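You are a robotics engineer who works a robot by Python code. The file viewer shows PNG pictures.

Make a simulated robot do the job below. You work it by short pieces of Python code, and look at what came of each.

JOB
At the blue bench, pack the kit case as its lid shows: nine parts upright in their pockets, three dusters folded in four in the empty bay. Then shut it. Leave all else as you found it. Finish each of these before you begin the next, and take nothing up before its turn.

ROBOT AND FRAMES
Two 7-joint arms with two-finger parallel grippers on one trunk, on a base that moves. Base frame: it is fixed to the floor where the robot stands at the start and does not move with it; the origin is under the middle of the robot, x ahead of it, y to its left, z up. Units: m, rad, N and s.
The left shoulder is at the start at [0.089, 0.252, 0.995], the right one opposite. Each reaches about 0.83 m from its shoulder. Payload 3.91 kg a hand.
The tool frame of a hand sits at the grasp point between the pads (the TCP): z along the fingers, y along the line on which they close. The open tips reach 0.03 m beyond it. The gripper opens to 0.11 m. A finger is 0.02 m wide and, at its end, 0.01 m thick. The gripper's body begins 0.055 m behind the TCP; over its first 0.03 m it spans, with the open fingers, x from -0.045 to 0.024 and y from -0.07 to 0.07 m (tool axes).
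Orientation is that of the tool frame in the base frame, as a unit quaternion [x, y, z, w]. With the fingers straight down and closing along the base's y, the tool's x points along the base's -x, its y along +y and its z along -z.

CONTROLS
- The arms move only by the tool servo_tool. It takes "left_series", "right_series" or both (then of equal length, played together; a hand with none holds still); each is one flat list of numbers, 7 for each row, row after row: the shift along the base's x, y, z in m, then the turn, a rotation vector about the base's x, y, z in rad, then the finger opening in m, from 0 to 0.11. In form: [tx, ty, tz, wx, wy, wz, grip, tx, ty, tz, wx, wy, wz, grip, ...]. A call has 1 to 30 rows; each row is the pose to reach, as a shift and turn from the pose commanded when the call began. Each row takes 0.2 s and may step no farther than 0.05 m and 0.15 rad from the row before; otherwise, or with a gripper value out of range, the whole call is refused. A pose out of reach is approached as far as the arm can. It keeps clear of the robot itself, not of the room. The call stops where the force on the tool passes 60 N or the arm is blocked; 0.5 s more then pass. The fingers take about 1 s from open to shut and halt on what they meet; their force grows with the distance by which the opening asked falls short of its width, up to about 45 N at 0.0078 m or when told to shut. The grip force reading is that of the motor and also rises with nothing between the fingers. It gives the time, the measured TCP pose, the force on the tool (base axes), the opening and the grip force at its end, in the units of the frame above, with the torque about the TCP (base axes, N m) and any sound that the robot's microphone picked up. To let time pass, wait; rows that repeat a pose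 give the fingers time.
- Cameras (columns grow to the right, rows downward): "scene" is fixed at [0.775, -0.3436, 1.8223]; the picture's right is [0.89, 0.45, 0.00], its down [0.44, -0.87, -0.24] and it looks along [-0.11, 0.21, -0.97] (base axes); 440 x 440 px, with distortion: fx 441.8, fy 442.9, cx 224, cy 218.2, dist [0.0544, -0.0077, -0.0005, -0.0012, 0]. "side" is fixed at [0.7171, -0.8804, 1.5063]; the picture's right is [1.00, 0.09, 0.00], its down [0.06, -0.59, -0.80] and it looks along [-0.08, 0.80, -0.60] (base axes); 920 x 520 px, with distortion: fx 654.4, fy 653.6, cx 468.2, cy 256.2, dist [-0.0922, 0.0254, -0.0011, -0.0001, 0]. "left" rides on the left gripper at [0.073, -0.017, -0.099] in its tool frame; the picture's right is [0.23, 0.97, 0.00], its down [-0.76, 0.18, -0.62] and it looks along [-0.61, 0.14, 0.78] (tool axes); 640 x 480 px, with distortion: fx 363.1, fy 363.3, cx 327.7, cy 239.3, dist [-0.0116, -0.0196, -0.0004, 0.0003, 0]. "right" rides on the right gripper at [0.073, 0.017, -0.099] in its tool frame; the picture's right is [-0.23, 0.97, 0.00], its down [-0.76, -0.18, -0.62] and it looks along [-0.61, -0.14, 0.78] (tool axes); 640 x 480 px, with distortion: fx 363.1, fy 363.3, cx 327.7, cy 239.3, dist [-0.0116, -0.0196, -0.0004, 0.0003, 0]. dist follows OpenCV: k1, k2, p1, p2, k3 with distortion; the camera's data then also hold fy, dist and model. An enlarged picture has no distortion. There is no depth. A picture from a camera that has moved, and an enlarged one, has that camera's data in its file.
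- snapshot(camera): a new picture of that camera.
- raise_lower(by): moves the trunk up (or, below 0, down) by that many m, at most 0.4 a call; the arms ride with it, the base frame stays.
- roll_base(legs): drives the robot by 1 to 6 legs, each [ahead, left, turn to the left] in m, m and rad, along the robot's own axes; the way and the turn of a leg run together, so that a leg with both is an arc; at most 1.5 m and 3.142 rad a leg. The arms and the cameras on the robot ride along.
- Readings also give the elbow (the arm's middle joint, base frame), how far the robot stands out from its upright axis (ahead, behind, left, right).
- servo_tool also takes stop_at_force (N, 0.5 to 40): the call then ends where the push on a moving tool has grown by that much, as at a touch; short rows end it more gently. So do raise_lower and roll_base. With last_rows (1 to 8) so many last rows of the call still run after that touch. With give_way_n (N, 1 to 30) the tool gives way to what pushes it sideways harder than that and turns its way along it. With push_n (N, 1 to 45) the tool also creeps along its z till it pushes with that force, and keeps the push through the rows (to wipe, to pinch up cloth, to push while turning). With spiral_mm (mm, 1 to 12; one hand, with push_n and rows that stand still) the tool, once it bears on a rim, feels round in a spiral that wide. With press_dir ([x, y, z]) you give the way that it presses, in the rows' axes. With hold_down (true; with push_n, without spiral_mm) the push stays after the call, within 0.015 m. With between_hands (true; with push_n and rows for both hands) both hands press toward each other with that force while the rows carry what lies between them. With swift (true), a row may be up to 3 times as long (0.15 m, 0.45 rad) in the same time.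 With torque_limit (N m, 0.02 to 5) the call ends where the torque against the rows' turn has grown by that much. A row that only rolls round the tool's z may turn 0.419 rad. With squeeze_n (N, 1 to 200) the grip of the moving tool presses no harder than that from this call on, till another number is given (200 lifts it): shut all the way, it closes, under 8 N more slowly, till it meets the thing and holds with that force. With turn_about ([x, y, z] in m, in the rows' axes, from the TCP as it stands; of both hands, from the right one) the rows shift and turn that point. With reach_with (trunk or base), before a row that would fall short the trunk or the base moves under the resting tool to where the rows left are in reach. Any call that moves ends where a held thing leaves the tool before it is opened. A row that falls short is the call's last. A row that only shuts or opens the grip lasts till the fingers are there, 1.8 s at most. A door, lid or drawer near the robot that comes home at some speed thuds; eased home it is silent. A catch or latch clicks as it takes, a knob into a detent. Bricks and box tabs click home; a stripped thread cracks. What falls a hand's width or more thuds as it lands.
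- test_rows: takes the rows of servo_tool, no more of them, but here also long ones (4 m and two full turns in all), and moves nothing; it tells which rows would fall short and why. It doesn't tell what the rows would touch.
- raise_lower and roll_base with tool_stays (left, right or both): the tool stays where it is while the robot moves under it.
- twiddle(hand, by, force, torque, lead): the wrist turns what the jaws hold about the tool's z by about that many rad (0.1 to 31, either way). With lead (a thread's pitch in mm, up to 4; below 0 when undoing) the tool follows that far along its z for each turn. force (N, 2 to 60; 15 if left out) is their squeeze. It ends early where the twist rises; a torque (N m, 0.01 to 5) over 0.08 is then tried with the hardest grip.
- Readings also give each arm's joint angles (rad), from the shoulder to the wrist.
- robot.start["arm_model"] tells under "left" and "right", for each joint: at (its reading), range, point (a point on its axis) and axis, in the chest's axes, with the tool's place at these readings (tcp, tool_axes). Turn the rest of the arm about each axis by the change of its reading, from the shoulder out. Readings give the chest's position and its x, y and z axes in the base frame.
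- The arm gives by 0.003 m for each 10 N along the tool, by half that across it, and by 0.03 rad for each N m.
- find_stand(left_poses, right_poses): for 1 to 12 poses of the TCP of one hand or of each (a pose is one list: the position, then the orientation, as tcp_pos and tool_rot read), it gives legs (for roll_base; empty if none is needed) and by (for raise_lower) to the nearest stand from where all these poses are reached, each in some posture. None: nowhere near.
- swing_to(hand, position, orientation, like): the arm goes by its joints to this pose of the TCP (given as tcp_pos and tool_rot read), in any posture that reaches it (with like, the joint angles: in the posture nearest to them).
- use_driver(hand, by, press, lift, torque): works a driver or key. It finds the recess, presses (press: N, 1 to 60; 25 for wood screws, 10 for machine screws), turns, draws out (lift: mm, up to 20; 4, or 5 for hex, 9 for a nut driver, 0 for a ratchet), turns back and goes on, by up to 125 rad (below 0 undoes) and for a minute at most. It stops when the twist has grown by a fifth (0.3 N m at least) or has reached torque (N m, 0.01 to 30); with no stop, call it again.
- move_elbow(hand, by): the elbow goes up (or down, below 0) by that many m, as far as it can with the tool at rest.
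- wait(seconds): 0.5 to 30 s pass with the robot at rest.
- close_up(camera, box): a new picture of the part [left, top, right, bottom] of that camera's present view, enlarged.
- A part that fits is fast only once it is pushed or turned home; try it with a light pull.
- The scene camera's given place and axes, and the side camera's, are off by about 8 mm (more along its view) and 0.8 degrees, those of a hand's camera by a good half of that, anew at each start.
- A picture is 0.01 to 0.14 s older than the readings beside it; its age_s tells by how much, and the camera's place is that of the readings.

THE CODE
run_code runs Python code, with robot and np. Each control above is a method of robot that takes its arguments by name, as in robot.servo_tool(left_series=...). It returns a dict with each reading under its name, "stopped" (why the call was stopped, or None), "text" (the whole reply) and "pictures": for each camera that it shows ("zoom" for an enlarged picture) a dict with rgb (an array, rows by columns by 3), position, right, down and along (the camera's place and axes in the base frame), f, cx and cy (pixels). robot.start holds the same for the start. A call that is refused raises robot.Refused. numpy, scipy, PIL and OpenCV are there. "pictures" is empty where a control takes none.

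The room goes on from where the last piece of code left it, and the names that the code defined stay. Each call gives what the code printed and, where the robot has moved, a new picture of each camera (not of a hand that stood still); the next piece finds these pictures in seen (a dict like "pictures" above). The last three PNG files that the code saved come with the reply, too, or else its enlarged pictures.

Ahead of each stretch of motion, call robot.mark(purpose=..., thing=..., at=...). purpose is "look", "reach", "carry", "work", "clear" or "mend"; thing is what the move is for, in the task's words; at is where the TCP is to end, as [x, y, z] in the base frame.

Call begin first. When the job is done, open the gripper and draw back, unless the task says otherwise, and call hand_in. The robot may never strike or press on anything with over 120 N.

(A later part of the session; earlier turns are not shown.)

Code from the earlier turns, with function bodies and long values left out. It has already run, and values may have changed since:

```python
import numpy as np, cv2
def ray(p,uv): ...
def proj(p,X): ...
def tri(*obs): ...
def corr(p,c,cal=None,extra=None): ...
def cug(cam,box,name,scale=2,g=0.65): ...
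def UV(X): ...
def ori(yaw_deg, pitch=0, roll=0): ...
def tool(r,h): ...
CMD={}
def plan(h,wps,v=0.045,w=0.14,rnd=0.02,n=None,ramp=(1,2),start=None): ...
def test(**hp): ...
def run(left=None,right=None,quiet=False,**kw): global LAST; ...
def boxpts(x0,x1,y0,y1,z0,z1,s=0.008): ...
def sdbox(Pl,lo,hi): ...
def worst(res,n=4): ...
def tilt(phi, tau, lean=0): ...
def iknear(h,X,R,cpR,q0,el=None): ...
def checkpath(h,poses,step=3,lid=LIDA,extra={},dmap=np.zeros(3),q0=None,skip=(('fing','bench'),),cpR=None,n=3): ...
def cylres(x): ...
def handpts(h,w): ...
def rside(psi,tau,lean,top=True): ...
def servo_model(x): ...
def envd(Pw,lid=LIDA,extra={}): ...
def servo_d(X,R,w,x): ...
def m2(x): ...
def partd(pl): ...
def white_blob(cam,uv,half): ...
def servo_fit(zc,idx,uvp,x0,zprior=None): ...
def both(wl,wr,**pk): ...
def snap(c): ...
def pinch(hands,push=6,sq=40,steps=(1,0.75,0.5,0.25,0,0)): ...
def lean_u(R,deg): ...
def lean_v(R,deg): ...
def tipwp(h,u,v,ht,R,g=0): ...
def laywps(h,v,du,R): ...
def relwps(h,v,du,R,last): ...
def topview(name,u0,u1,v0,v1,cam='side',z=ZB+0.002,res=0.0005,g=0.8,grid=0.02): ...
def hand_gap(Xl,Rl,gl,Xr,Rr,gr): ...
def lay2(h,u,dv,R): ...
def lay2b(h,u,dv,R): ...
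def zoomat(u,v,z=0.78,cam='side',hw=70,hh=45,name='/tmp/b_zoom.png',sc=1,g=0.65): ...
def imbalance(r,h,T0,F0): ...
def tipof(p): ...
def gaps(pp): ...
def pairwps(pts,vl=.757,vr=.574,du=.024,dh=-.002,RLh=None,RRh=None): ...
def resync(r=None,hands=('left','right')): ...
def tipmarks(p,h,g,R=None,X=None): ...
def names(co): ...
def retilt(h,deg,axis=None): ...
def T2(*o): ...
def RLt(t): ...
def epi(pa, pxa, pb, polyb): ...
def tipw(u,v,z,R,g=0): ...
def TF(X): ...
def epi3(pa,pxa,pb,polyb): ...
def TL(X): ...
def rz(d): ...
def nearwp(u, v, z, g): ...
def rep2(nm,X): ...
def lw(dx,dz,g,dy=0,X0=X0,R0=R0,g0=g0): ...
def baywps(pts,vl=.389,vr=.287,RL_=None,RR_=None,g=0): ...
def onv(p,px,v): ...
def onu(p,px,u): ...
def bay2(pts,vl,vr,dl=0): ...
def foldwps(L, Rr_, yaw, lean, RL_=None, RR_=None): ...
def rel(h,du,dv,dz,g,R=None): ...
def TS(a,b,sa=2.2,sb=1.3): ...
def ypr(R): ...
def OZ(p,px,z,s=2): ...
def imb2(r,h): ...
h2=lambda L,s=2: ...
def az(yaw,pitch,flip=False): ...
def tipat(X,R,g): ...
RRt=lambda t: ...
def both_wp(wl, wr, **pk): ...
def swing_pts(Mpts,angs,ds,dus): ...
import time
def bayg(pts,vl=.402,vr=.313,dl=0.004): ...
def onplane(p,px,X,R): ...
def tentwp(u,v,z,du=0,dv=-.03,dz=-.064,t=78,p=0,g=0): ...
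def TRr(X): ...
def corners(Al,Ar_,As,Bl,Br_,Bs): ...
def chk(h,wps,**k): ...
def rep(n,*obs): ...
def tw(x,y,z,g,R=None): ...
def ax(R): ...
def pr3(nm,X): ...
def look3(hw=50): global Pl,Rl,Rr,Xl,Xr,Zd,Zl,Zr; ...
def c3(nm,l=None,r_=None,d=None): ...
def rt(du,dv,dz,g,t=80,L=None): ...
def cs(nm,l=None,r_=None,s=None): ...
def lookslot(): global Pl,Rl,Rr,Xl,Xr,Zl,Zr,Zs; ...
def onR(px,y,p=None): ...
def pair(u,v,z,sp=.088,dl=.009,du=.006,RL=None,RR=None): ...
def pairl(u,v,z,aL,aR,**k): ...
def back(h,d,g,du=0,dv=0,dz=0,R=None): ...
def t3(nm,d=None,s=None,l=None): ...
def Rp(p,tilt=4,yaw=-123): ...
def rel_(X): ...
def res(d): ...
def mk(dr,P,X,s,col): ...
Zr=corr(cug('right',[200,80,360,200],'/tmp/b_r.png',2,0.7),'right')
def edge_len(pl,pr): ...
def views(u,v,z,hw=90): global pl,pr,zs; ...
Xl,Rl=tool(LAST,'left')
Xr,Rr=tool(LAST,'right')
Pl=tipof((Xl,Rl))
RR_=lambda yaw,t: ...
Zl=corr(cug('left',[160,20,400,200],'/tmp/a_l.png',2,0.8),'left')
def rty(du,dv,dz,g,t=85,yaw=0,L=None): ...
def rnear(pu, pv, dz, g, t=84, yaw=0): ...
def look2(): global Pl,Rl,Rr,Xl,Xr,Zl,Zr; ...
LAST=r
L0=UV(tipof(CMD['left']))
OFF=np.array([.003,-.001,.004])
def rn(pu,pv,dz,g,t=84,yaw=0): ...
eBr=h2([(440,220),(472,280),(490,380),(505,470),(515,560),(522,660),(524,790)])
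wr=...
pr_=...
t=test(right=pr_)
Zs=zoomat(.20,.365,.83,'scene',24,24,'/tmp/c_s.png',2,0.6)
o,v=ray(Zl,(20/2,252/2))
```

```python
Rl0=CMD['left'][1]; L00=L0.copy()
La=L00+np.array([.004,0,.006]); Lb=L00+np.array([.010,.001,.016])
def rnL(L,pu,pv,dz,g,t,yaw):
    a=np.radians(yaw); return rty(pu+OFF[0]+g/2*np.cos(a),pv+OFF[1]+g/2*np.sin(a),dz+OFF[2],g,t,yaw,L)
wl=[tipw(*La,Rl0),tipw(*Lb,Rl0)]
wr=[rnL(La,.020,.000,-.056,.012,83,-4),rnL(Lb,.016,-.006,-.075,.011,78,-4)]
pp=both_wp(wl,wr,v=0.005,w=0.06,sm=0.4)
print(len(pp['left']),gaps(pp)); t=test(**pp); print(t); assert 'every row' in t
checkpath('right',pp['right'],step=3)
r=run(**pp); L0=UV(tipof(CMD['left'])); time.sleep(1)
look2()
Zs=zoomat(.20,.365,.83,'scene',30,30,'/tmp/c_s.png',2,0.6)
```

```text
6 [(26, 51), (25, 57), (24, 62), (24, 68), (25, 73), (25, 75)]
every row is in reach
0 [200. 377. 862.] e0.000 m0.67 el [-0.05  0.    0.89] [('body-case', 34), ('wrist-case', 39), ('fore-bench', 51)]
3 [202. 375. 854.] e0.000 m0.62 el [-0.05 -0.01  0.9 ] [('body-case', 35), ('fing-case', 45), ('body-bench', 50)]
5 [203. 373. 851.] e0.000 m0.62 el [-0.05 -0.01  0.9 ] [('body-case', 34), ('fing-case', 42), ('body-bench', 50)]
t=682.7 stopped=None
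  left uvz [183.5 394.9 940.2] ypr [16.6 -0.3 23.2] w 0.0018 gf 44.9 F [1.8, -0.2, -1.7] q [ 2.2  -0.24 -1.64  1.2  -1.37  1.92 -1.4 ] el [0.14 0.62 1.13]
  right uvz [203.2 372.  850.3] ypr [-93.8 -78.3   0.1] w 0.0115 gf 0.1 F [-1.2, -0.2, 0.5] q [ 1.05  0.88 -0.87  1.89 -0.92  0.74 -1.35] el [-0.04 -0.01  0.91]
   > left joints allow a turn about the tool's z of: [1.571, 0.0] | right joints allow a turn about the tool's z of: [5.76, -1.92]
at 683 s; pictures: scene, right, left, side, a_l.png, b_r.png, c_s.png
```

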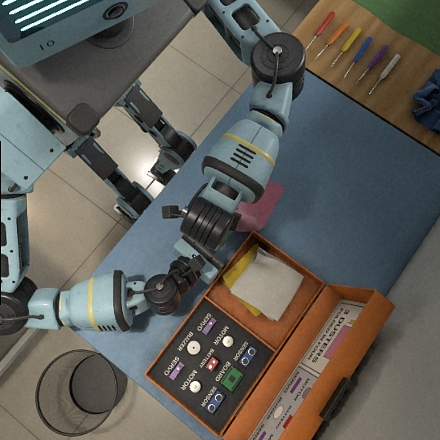

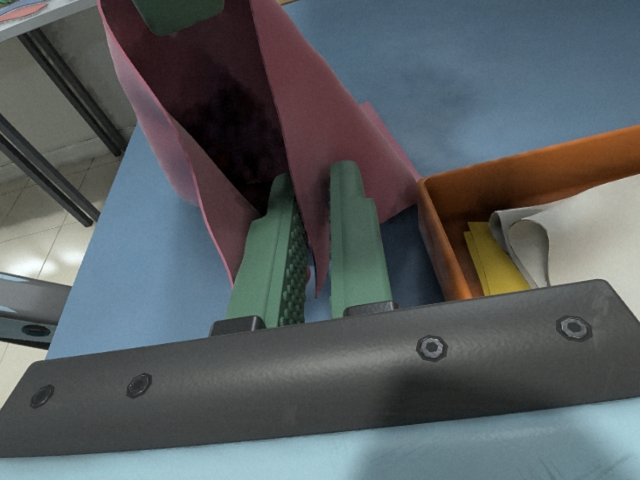

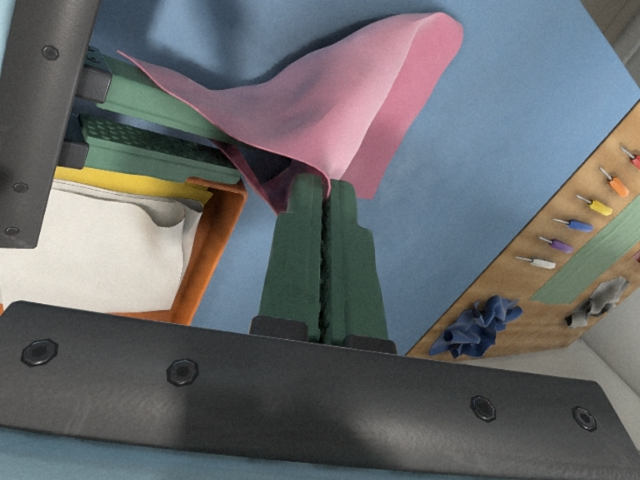

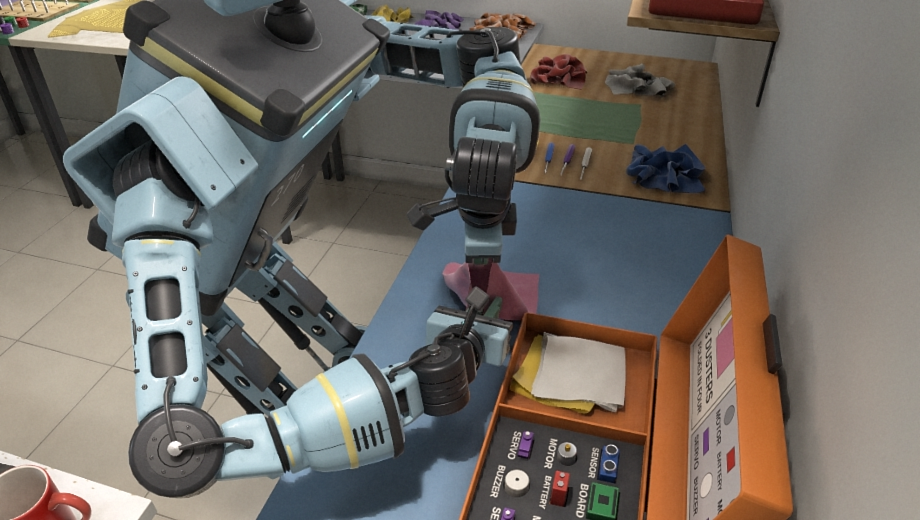

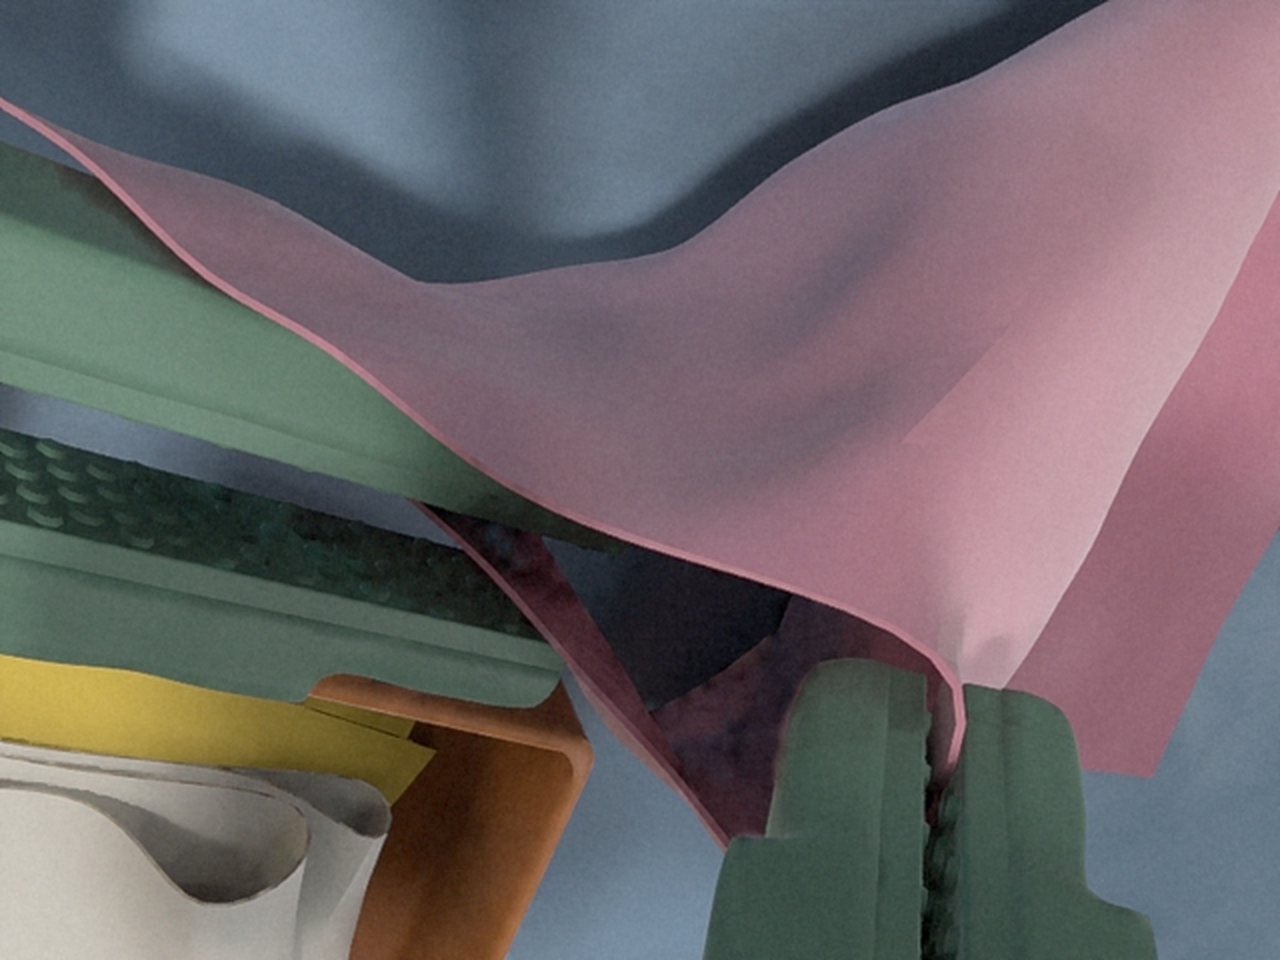

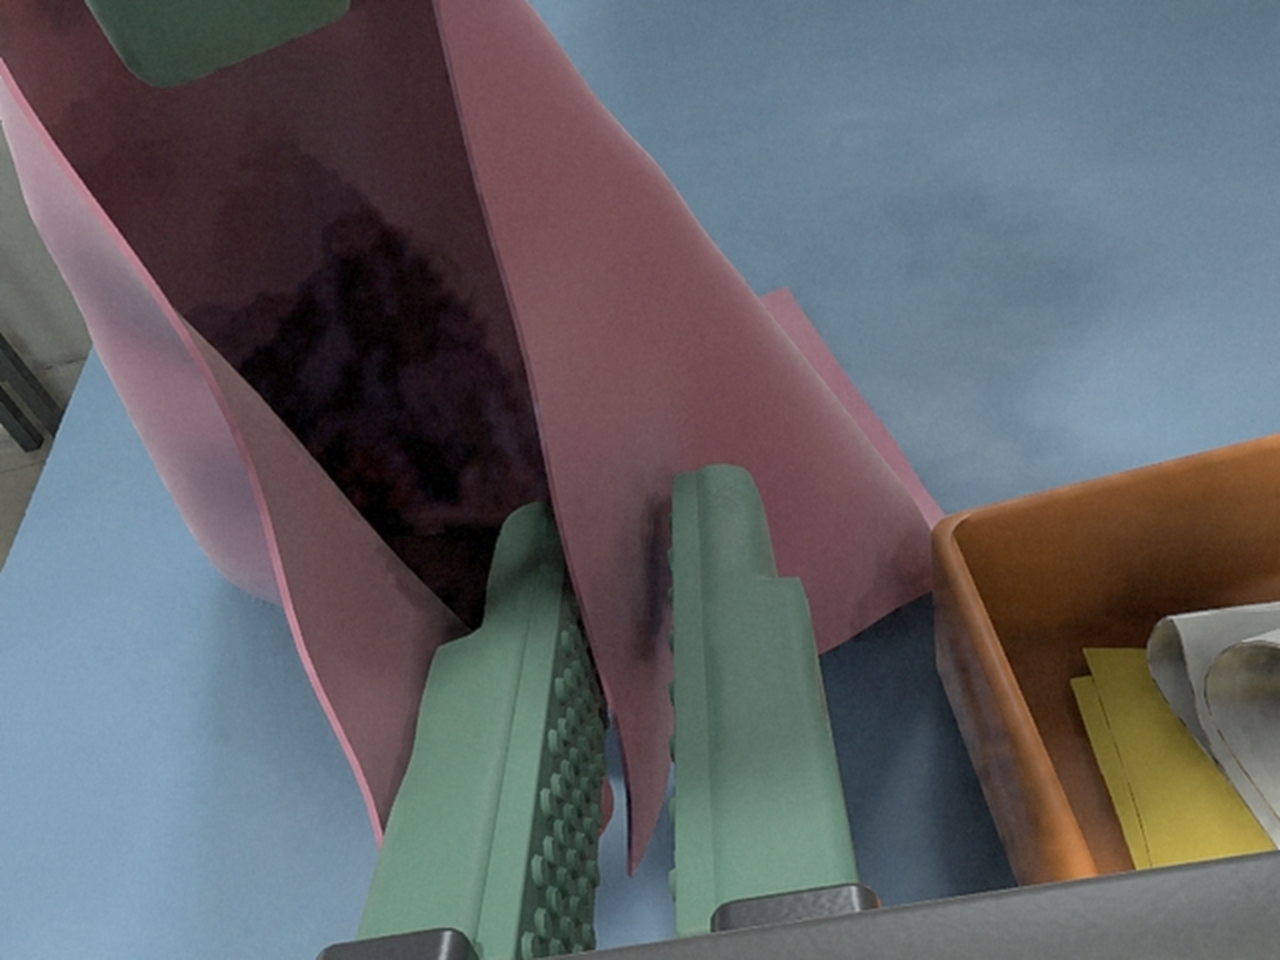

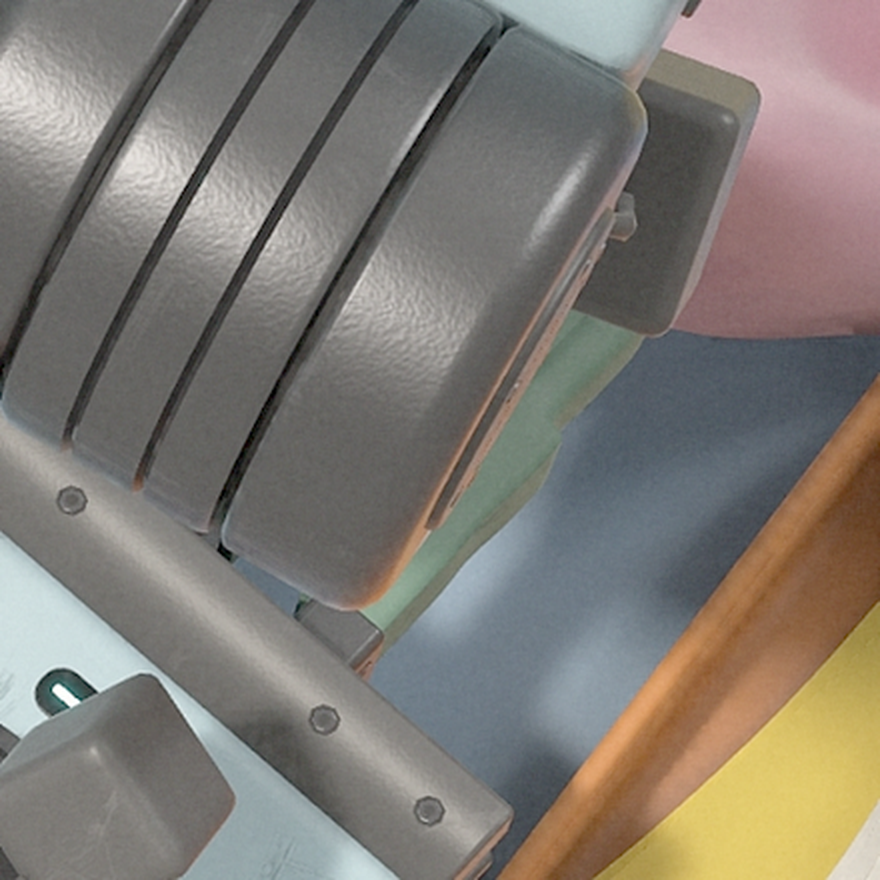

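```python
def Lq(lean,yaw=15,pitch=-7): return lean_v(ori(yaw,pitch),lean)
T0r=UV(tipof(CMD['right']))-L0; print(np.round(T0r*1000))
def swingrel(T,deg):
    a=np.radians(deg); return np.array([T[0],T[1]*np.cos(a)+T[2]*np.sin(a),-T[1]*np.sin(a)+T[2]*np.cos(a)])
La=L0+np.array([0,.002,.025]); Lb=L0+np.array([0,.006,.055])
Ta=swingrel(T0r,7)*[.85,.99,.99]; Tb=swingrel(T0r,14)*[.7,.99,.99]; print(np.round(Tb*1000))
wl=[tipw(*La,Lq(20,12)),tipw(*Lb,Lq(16,8))]
wr=[rty(*Ta,0,72,-2,La),rty(*Tb,0,66,0,Lb)]
r=run(right=[[CMD['right'][0],CMD['right'][1],0]],squeeze_n=40)
pp=both_wp(wl,wr,v=0.01,w=0.06,sm=0.5)
print(len(pp['left']),gaps(pp)); t=test(**pp); print(t); assert 'every row' in t
checkpath('right',pp['right'],step=30); checkpath('left',pp['left'],step=30)
assert r['right_gripper_width']>0.001 and min(a for a,b in gaps(pp))>10
r=run(**pp); L0=UV(tipof(CMD['left'])); time.sleep(2)
def look2():
    global Xl,Rl,Xr,Rr,Zl,Zr,Pl
    Xl,Rl=tool(LAST,'left'); Xr,Rr=tool(LAST,'right'); Pl=tipof((Xl,Rl))
    Zl=corr(cug('left',[80,0,480,300],'/tmp/a_l.png',2,0.8),'left')
    Zr=corr(cug('right',[90,0,530,330],'/tmp/b_r.png',2,0.8),'right')
look2()
Zd=zoomat(.185,.42,.86,'side',65,60,'/tmp/c_d.png',1.3,0.7)
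```

```text
[ 24.  -7. -71.]
[ 17. -24. -66.]
t=683.7 stopped=None
  right uvz [203.2 371.9 850.2] ypr [-93.6 -78.2   0.4] w 0.0018 gf 45.1 F [-1.1, -0.2, 0.6] q [ 1.05  0.88 -0.87  1.89 -0.92  0.74 -1.35] el [-0.04 -0.01  0.91]
   > right joints allow a turn about the tool's z of: [5.76, -1.92]
8 [(24, 74), (24, 74), (23, 73), (22, 73), (21, 73), (20, 72), (19, 72), (19, 72)]
every row is in reach
0 [202. 372. 857.] e0.000 m0.60 el [-0.04 -0.02  0.91] [('body-case', 38), ('fing-case', 50), ('body-bench', 58)]
7 [197. 364. 916.] e0.000 m0.49 el [-0.01 -0.03  0.97] [('body-case', 98), ('fing-case', 100), ('body-bench', 130)]
0 [183. 397. 946.] e0.000 m0.09 el [0.14 0.63 1.13] [('fing-case', 126), ('body-case', 175), ('body-bench', 211)]
7 [183. 405. 997.] e0.000 m0.09 el [0.14 0.66 1.15] [('fing-case', 173), ('elbow-shelf', 228), ('body-case', 233)]
t=685.8 stopped=None
  left uvz [183.8 403.9 996.8] ypr [ 9.6 -4.6 16.2] w 0.0018 gf 45.2 F [1.1, -0.2, -1.1] q [ 2.4  -0.15 -1.67  1.3  -1.16  1.79 -1.55] el [0.13 0.65 1.19]
  right uvz [196.8 362.8 915.3] ypr [-90.  -66.4   0.2] w 0.0018 gf 45.9 F [-0.8, -0.2, 0.1] q [ 1.34  0.98 -0.96  2.03 -1.09  0.85 -0.97] el [-0.02 -0.03  0.97]
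   > left joints allow a turn about the tool's z of: [1.396, -1.222] | right joints allow a turn about the tool's z of: [5.236, -2.094]
at 686 s; pictures: scene, right, left, side, a_l.png, b_r.png, c_d.png
```

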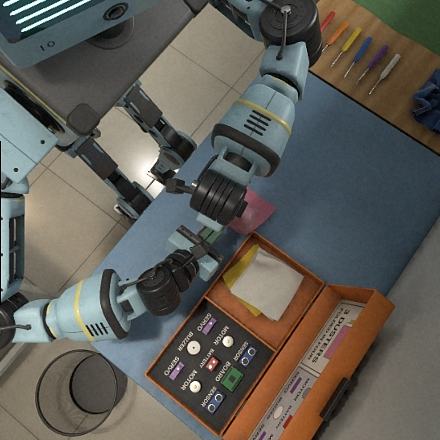

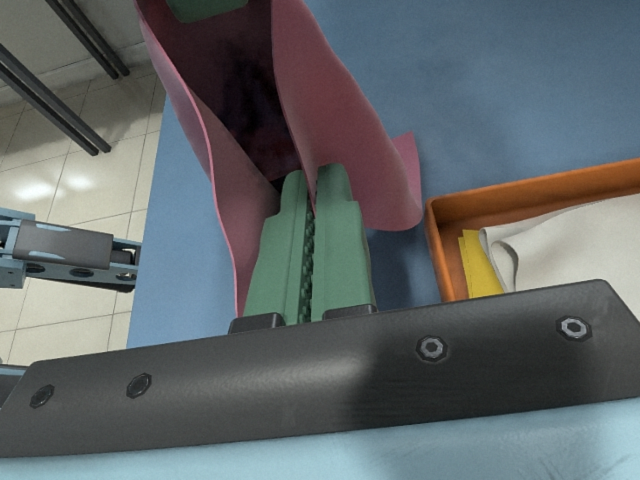

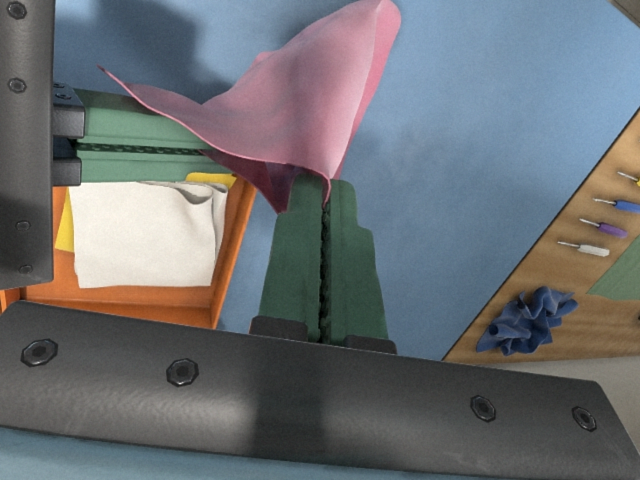

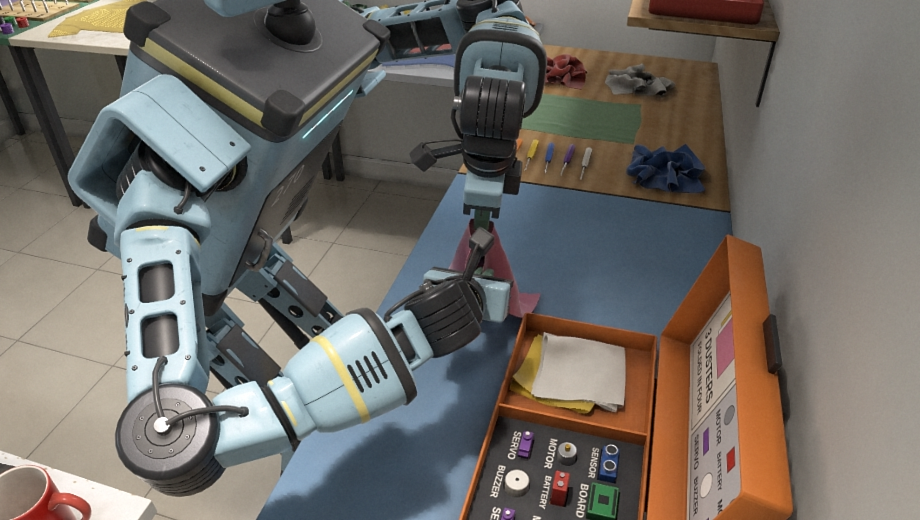

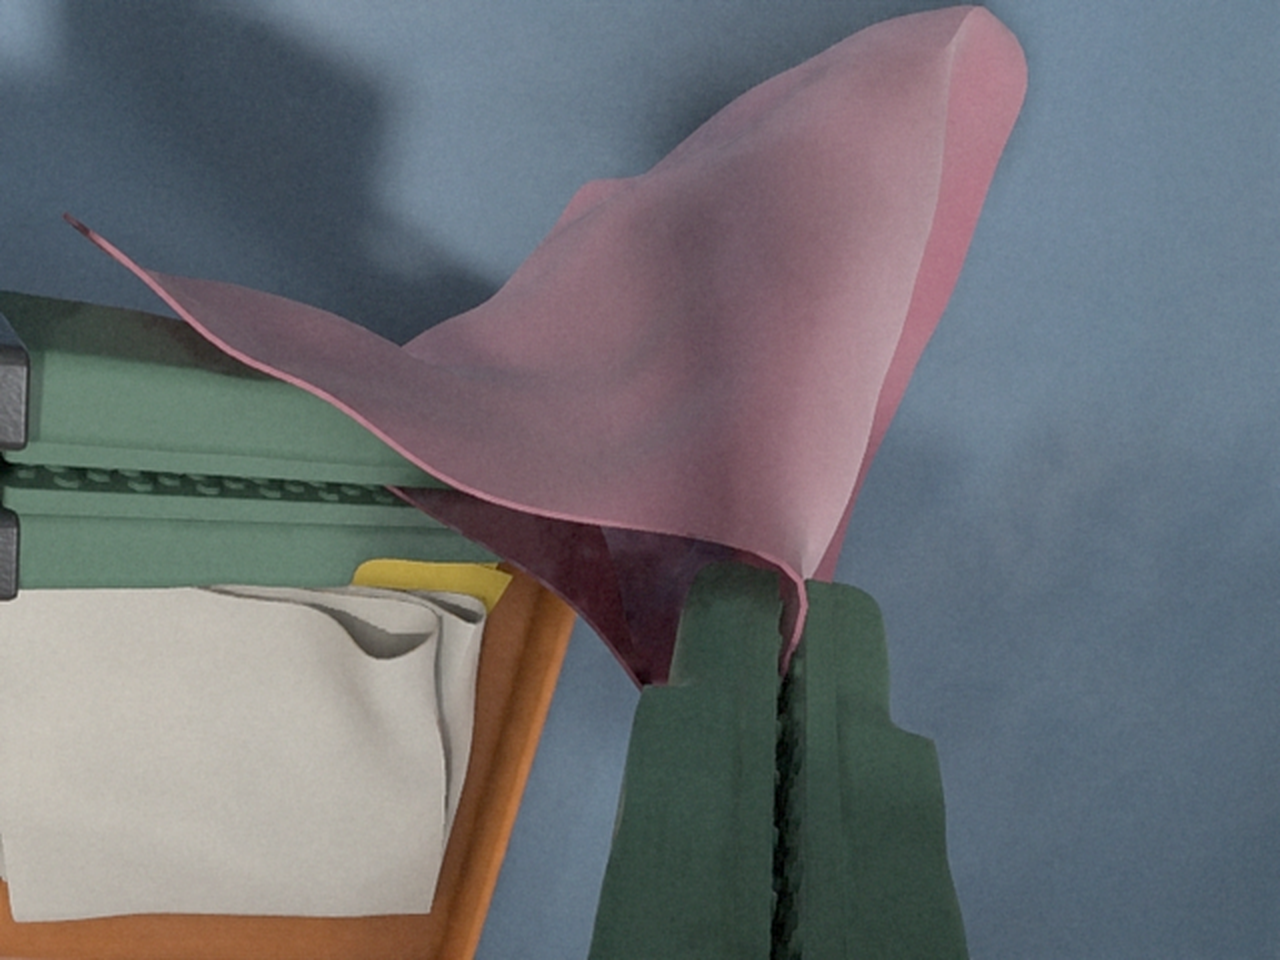

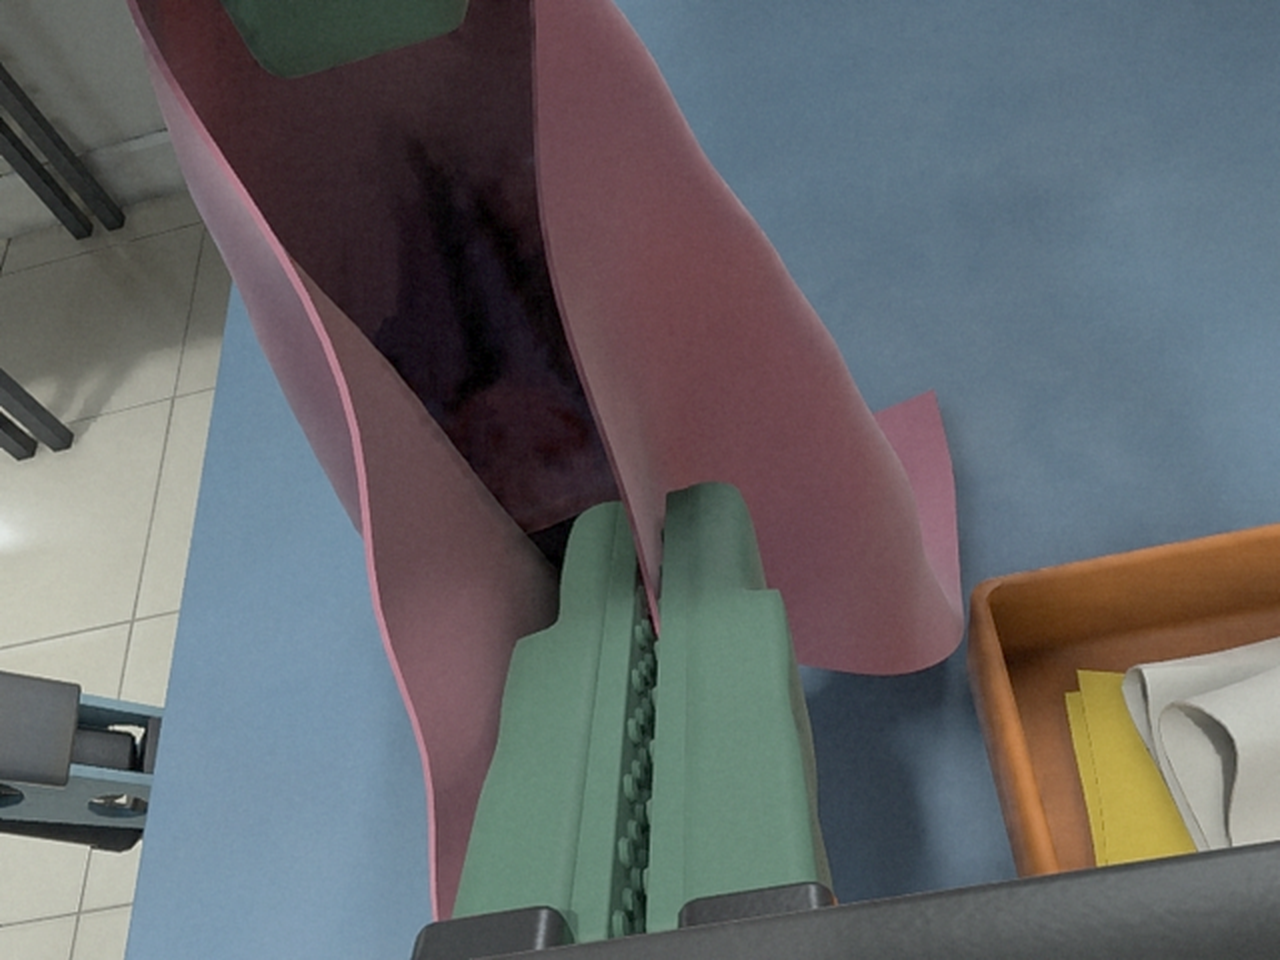

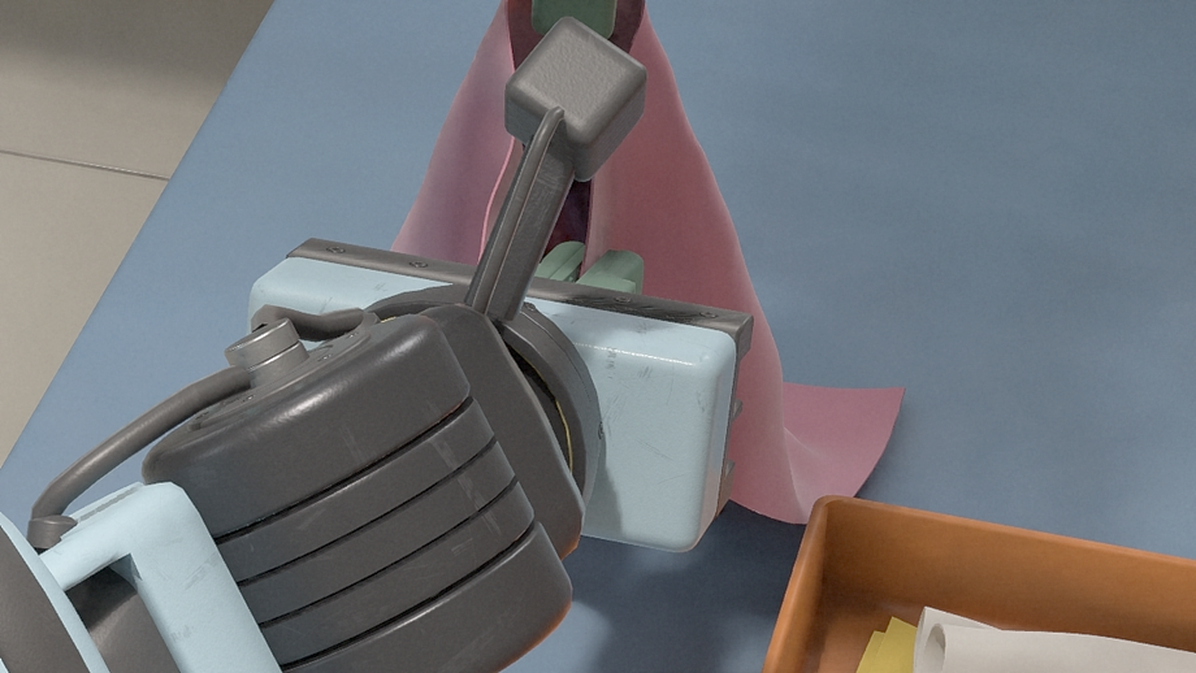

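```python
eAr=h2([(135,0),(190,110),(260,225),(315,315),(350,400),(364,500),(378,610),(410,700),(430,790),(437,915)])
for p in h2([(790,575),(700,540),(600,523),(500,503),(420,467),(335,402),(260,366),(220,345)]):
    X=epi3(Zl,p,Zr,eAr); pr3('eA %s %s'%(np.round(proj(Zr,[X])[0]*2),TRr(X)),X)
o,v=ray(Zl,(66/2,214/2))
for z in (-.04,-.05,-.06,-.07):
    s=(Pl[2]+z-o[2])/v[2]; X=o+s*v; pr3('A ray %s'%(TRr(X)),X)
eBr=h2([(534,0),(536,170),(555,290),(590,390),(625,495),(645,570),(657,630)])
for p in h2([(640,685),(590,628),(520,575),(450,527),(392,490)]):
    X=epi3(Zl,p,Zr,eBr); pr3('eB %s %s'%(np.round(proj(Zr,[X])[0]*2),TRr(X)),X)
```

```text
eA [140. -17.] [ 74.8 -29.8  12.4] [-14.  -6.   7.] 17
eA [181.  92.] [ 66.6 -28.1   6.6] [-12. -15.   2.] 19
eA [260. 225.] [ 55.5 -24.1   1.1] [ -8. -25.  -6.] 27
eA [334. 361.] [ 43.9 -20.4  -5. ] [ -4. -35. -14.] 38
eA [361. 477.] [ 34.8 -20.2 -11. ] [ -4. -44. -20.] 48
eA [382. 621.] [ 22.2 -22.2 -16.5] [ -6. -54. -29.] 62
eA [417. 732.] [ 11.8 -21.7 -21.6] [ -6. -63. -37.] 73
eA [430. 790.] [  6.6 -21.8 -24.6] [ -6. -68. -40.] 79
A ray [  0.3 -32.2 -40.2] [-16. -85. -40.] 95
A ray [ -9.5 -29.6 -37.6] [-13. -86. -50.] 101
A ray [-19.3 -26.9 -35.1] [-11. -88. -60.] 107
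A ray [-29.1 -24.3 -32.5] [ -8. -89. -70.] 114
eB [536. 130.] [55.   0.4 16.4] [ 17. -11. -12.] 23
eB [550. 258.] [43.4 -1.7 14.7] [ 15. -17. -22.] 32
eB [594. 403.] [27.8 -1.3 12.3] [ 15. -25. -36.] 46
eB [635. 535.] [12.  -0.6  9.2] [ 16. -35. -49.] 62
eB [657. 630.] [ 0.5 -0.7  5.1] [ 16. -43. -58.] 74
at 686 s; pictures: none, as the robot has not moved
```

```python
T0r=UV(tipof(CMD['right']))-L0; print(np.round(T0r*1000))
La=L0+np.array([0,-.012,-.008]); Lb=L0+np.array([0,-.048,-.042])
Ta=swingrel(T0r,9)*[1,.98,.98]; Tb=swingrel(T0r,10)*[1.05,.98,.98]; print(np.round(Tb*1000))
wl=[tipw(*La,Lq(12,6)),tipw(*Lb,Lq(12,6))]
wr=[rty(*Ta,0,60,4,La),rty(*Tb,0,60,8,Lb)]
pp=both_wp(wl,wr,v=0.009,w=0.06,sm=0.5)
print(len(pp['left']),gaps(pp)); t=test(**pp); print(t); assert 'every row' in t
checkpath('right',pp['right'],step=30); checkpath('left',pp['left'],step=30)
assert min(a for a,b in gaps(pp))>9
r=run(**pp); L0=UV(tipof(CMD['left'])); time.sleep(2)
look2()
Zs=zoomat(.20,.42,.80,'scene',55,55,'/tmp/c_s.png',2,0.7)
```

```text
[ 17. -24. -66.]
[ 18. -35. -60.]
9 [(19, 72), (17, 71), (17, 71), (17, 71), (17, 71), (17, 71), (17, 71), (17, 71), (17, 71)]
left hand would fall short: row 7 (row 7: the arm would meet the robot's body; short by 0.007 m and 0.0 rad; another posture of the arm reaches the last pose; with reach_with the robot looks for a place from which the rows are in reach)
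Traceback (most recent call last):
  File "code449", line 7, in <module>
    print(len(pp['left']),gaps(pp)); t=test(**pp); print(t); assert 'every row' in t
                                                                    ^^^^^^^^^^^^^^^^
AssertionError
at 686 s; pictures: scene, side
```

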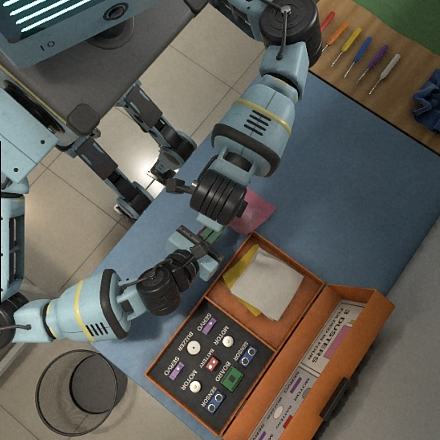

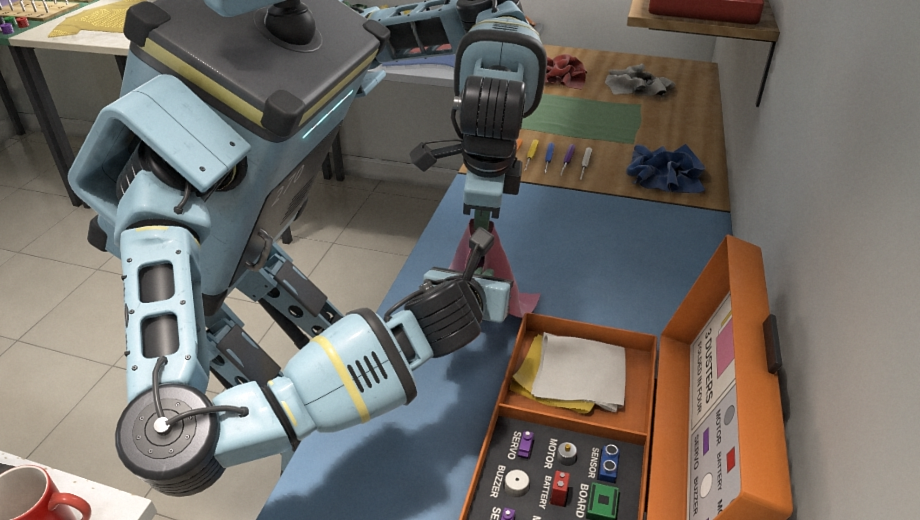

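```python
La=L0+np.array([0,-.008,-.006]); Lb=L0+np.array([.002,-.032,-.036])
wl=[tipw(*La,Lq(12,6)),tipw(*Lb,Lq(11,6))]
wr=[rty(*Ta,0,60,4,La),rty(*Tb,0,60,8,Lb)]
pp=both_wp(wl,wr,v=0.008,w=0.05,sm=0.5)
print(len(pp['left']),gaps(pp)); t=test(**pp); print(t); assert 'every row' in t
checkpath('right',pp['right'],step=30); checkpath('left',pp['left'],step=30)
assert min(a for a,b in gaps(pp))>9
r=run(**pp); L0=UV(tipof(CMD['left'])); time.sleep(2)
look2()
Zs=zoomat(.20,.42,.80,'scene',55,55,'/tmp/c_s.png',2,0.7)
```

```text
9 [(19, 72), (18, 71), (17, 71), (17, 71), (18, 71), (18, 71), (18, 71), (19, 71), (19, 71)]
every row is in reach
0 [198. 360. 916.] e0.000 m0.49 el [-0.01 -0.03  0.97] [('body-case', 100), ('fing-case', 100), ('body-bench', 132)]
8 [203. 323. 888.] e0.000 m0.62 el [-0.01 -0.03  0.97] [('fing-case', 73), ('body-case', 75), ('body-bench', 110)]
0 [183. 403. 995.] e0.000 m0.23 el [0.14 0.66 1.19] [('fing-case', 172), ('elbow-shelf', 232), ('body-case', 232)]
8 [185. 375. 961.] e0.000 m0.21 el [0.14 0.64 1.16] [('fing-case', 139), ('body-case', 202), ('body-bench', 237)]
t=688.5 stopped=None
  left uvz [185.5 374.6 960.8] ypr [ 7.3 -5.7 11. ] w 0.0018 gf 45.5 F [1.1, 0.0, -0.7] q [ 2.32 -0.19 -1.68  1.26 -1.22  1.69 -1.59] el [0.14 0.64 1.16]
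  right uvz [202.7 322.2 888.1] ypr [-82.5 -60.2  -0.4] w 0.0018 gf 45.5 F [-1.0, 0.3, 0.6] q [ 1.35  0.98 -0.96  1.89 -1.03  1.08 -1.15] el [-0.02 -0.03  0.97]
   > left joints allow a turn about the tool's z of: [1.396, -0.524] | right joints allow a turn about the tool's z of: [5.061, -1.92]
at 689 s; pictures: scene, right, left, side, a_l.png, b_r.png, c_s.png
```

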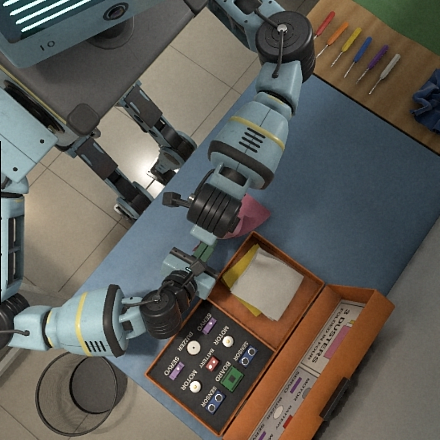

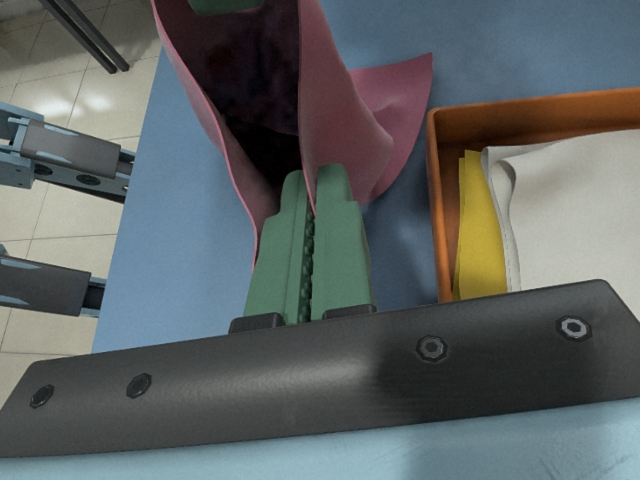

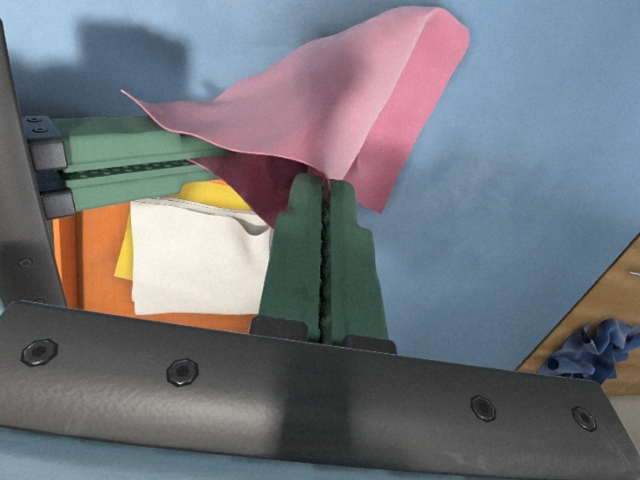

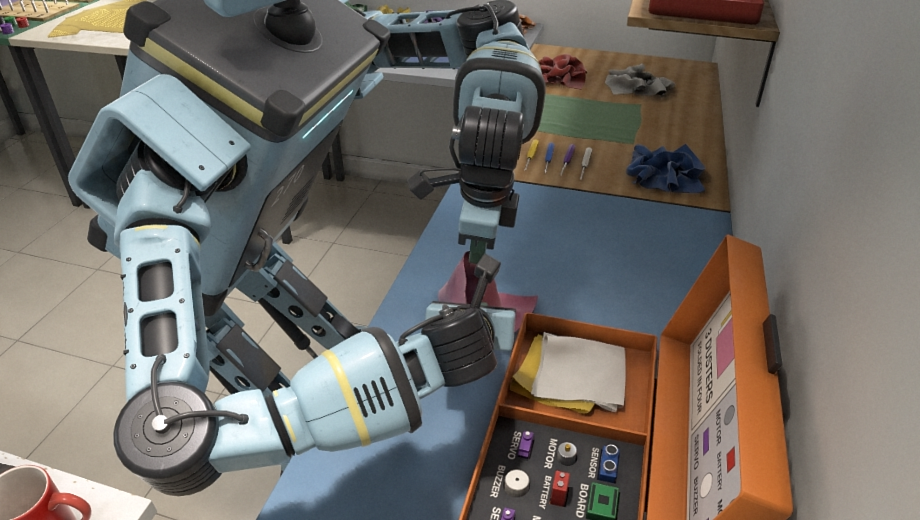

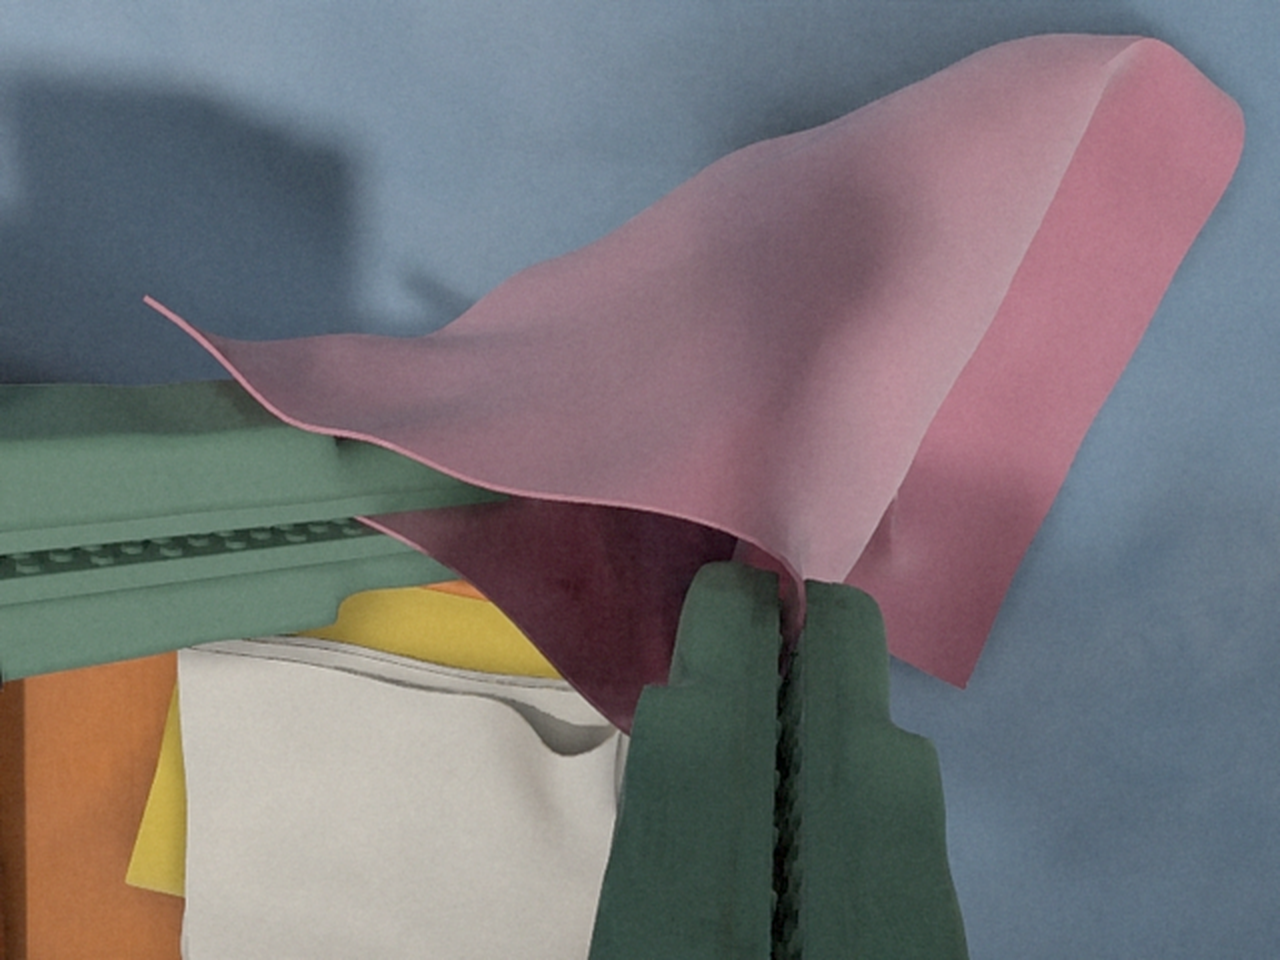

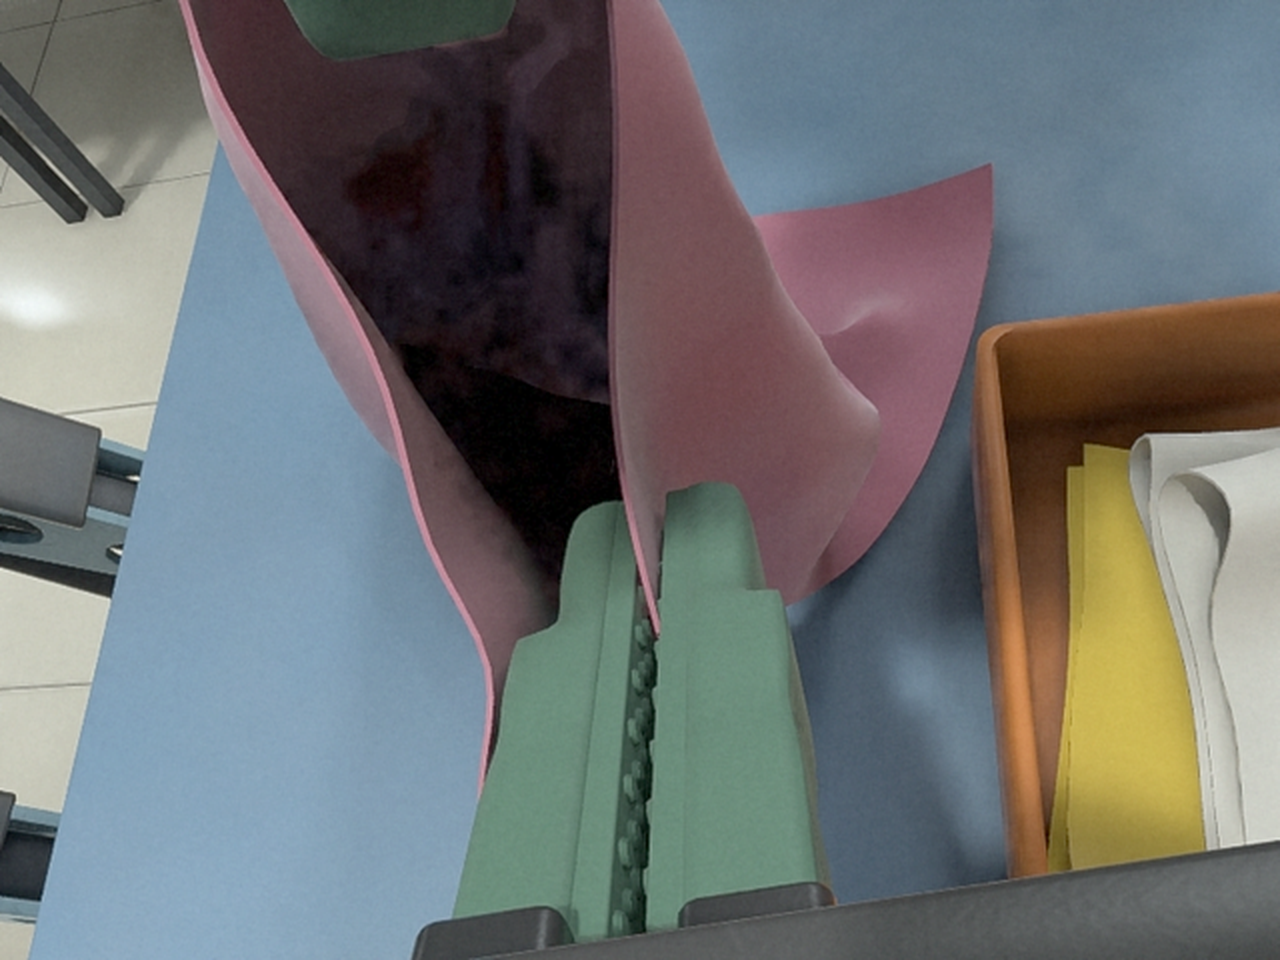

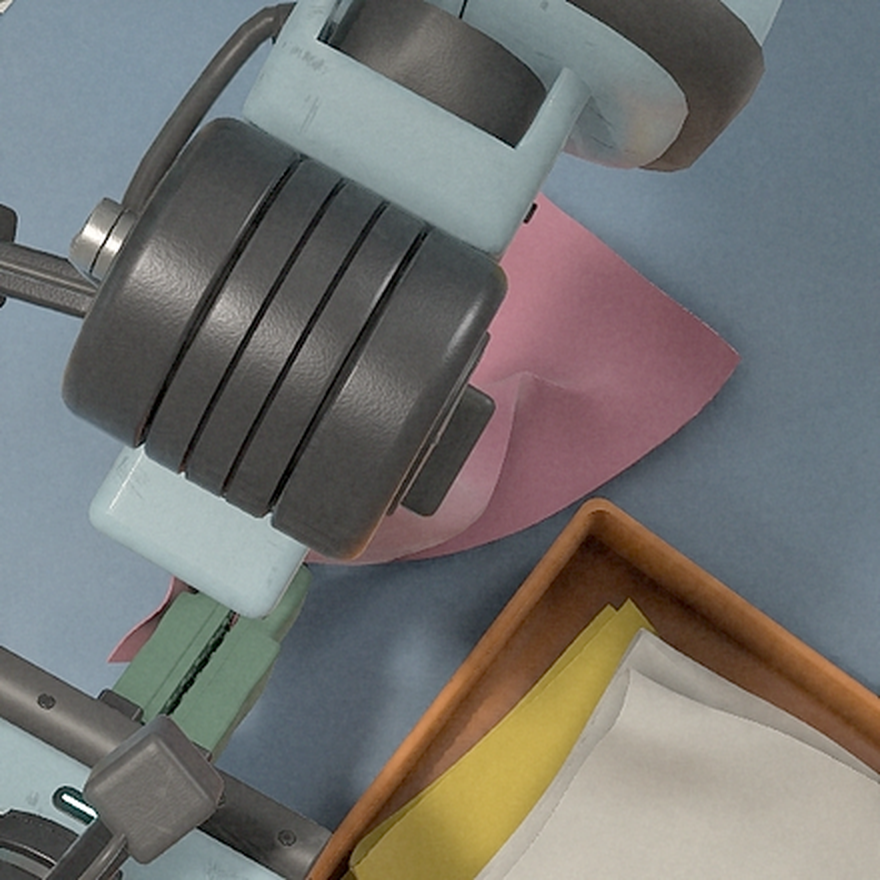

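```python
A=cs('A',(146,298),None,(110,661))
eAr=h2([(183,0),(215,100),(275,200),(335,275),(385,385),(405,470),(430,545),(475,625),(492,690),(485,775)])
for p in h2([(760,548),(680,512),(600,500),(500,490),(420,460),(350,435),(290,420),(235,375)]):
    X=epi3(Zl,p,Zr,eAr); pr3('eA %s %s'%(np.round(proj(Zr,[X])[0]*2),TRr(X)),X)
pr3('B corner est',Xr+Rr.apply([-.030,0,-.005]))
```

```text
A rel left tip [ -6. -82. -50.] 96 in right [-13.5 -29.2 -16.6] [0.001, 0.001]
eA [186.  -7.] [ 73.4 -28.9  17.9] [-15.  -9.   8.] 19
eA [220. 109.] [ 64.1 -29.   14. ] [-14. -17.   2.] 22
eA [305. 238.] [ 51.6 -25.5  11.9] [-10. -25.  -8.] 28
eA [382. 377.] [ 37.9 -21.7   6.5] [ -4. -36. -17.] 40
eA [412. 492.] [ 26.8 -21.7   1.4] [ -3. -46. -24.] 52
eA [464. 606.] [ 13.4 -20.2  -1.8] [ -0. -55. -34.] 65
eA [491. 687.] [  4.8 -19.4  -6.3] [  2. -63. -40.] 74
eA [486. 768.] [ -4.  -22.7 -10. ] [ -1. -71. -45.] 84
B corner est [ 23. -76. -71.] 106
at 689 s; pictures: none, as the robot has not moved
```

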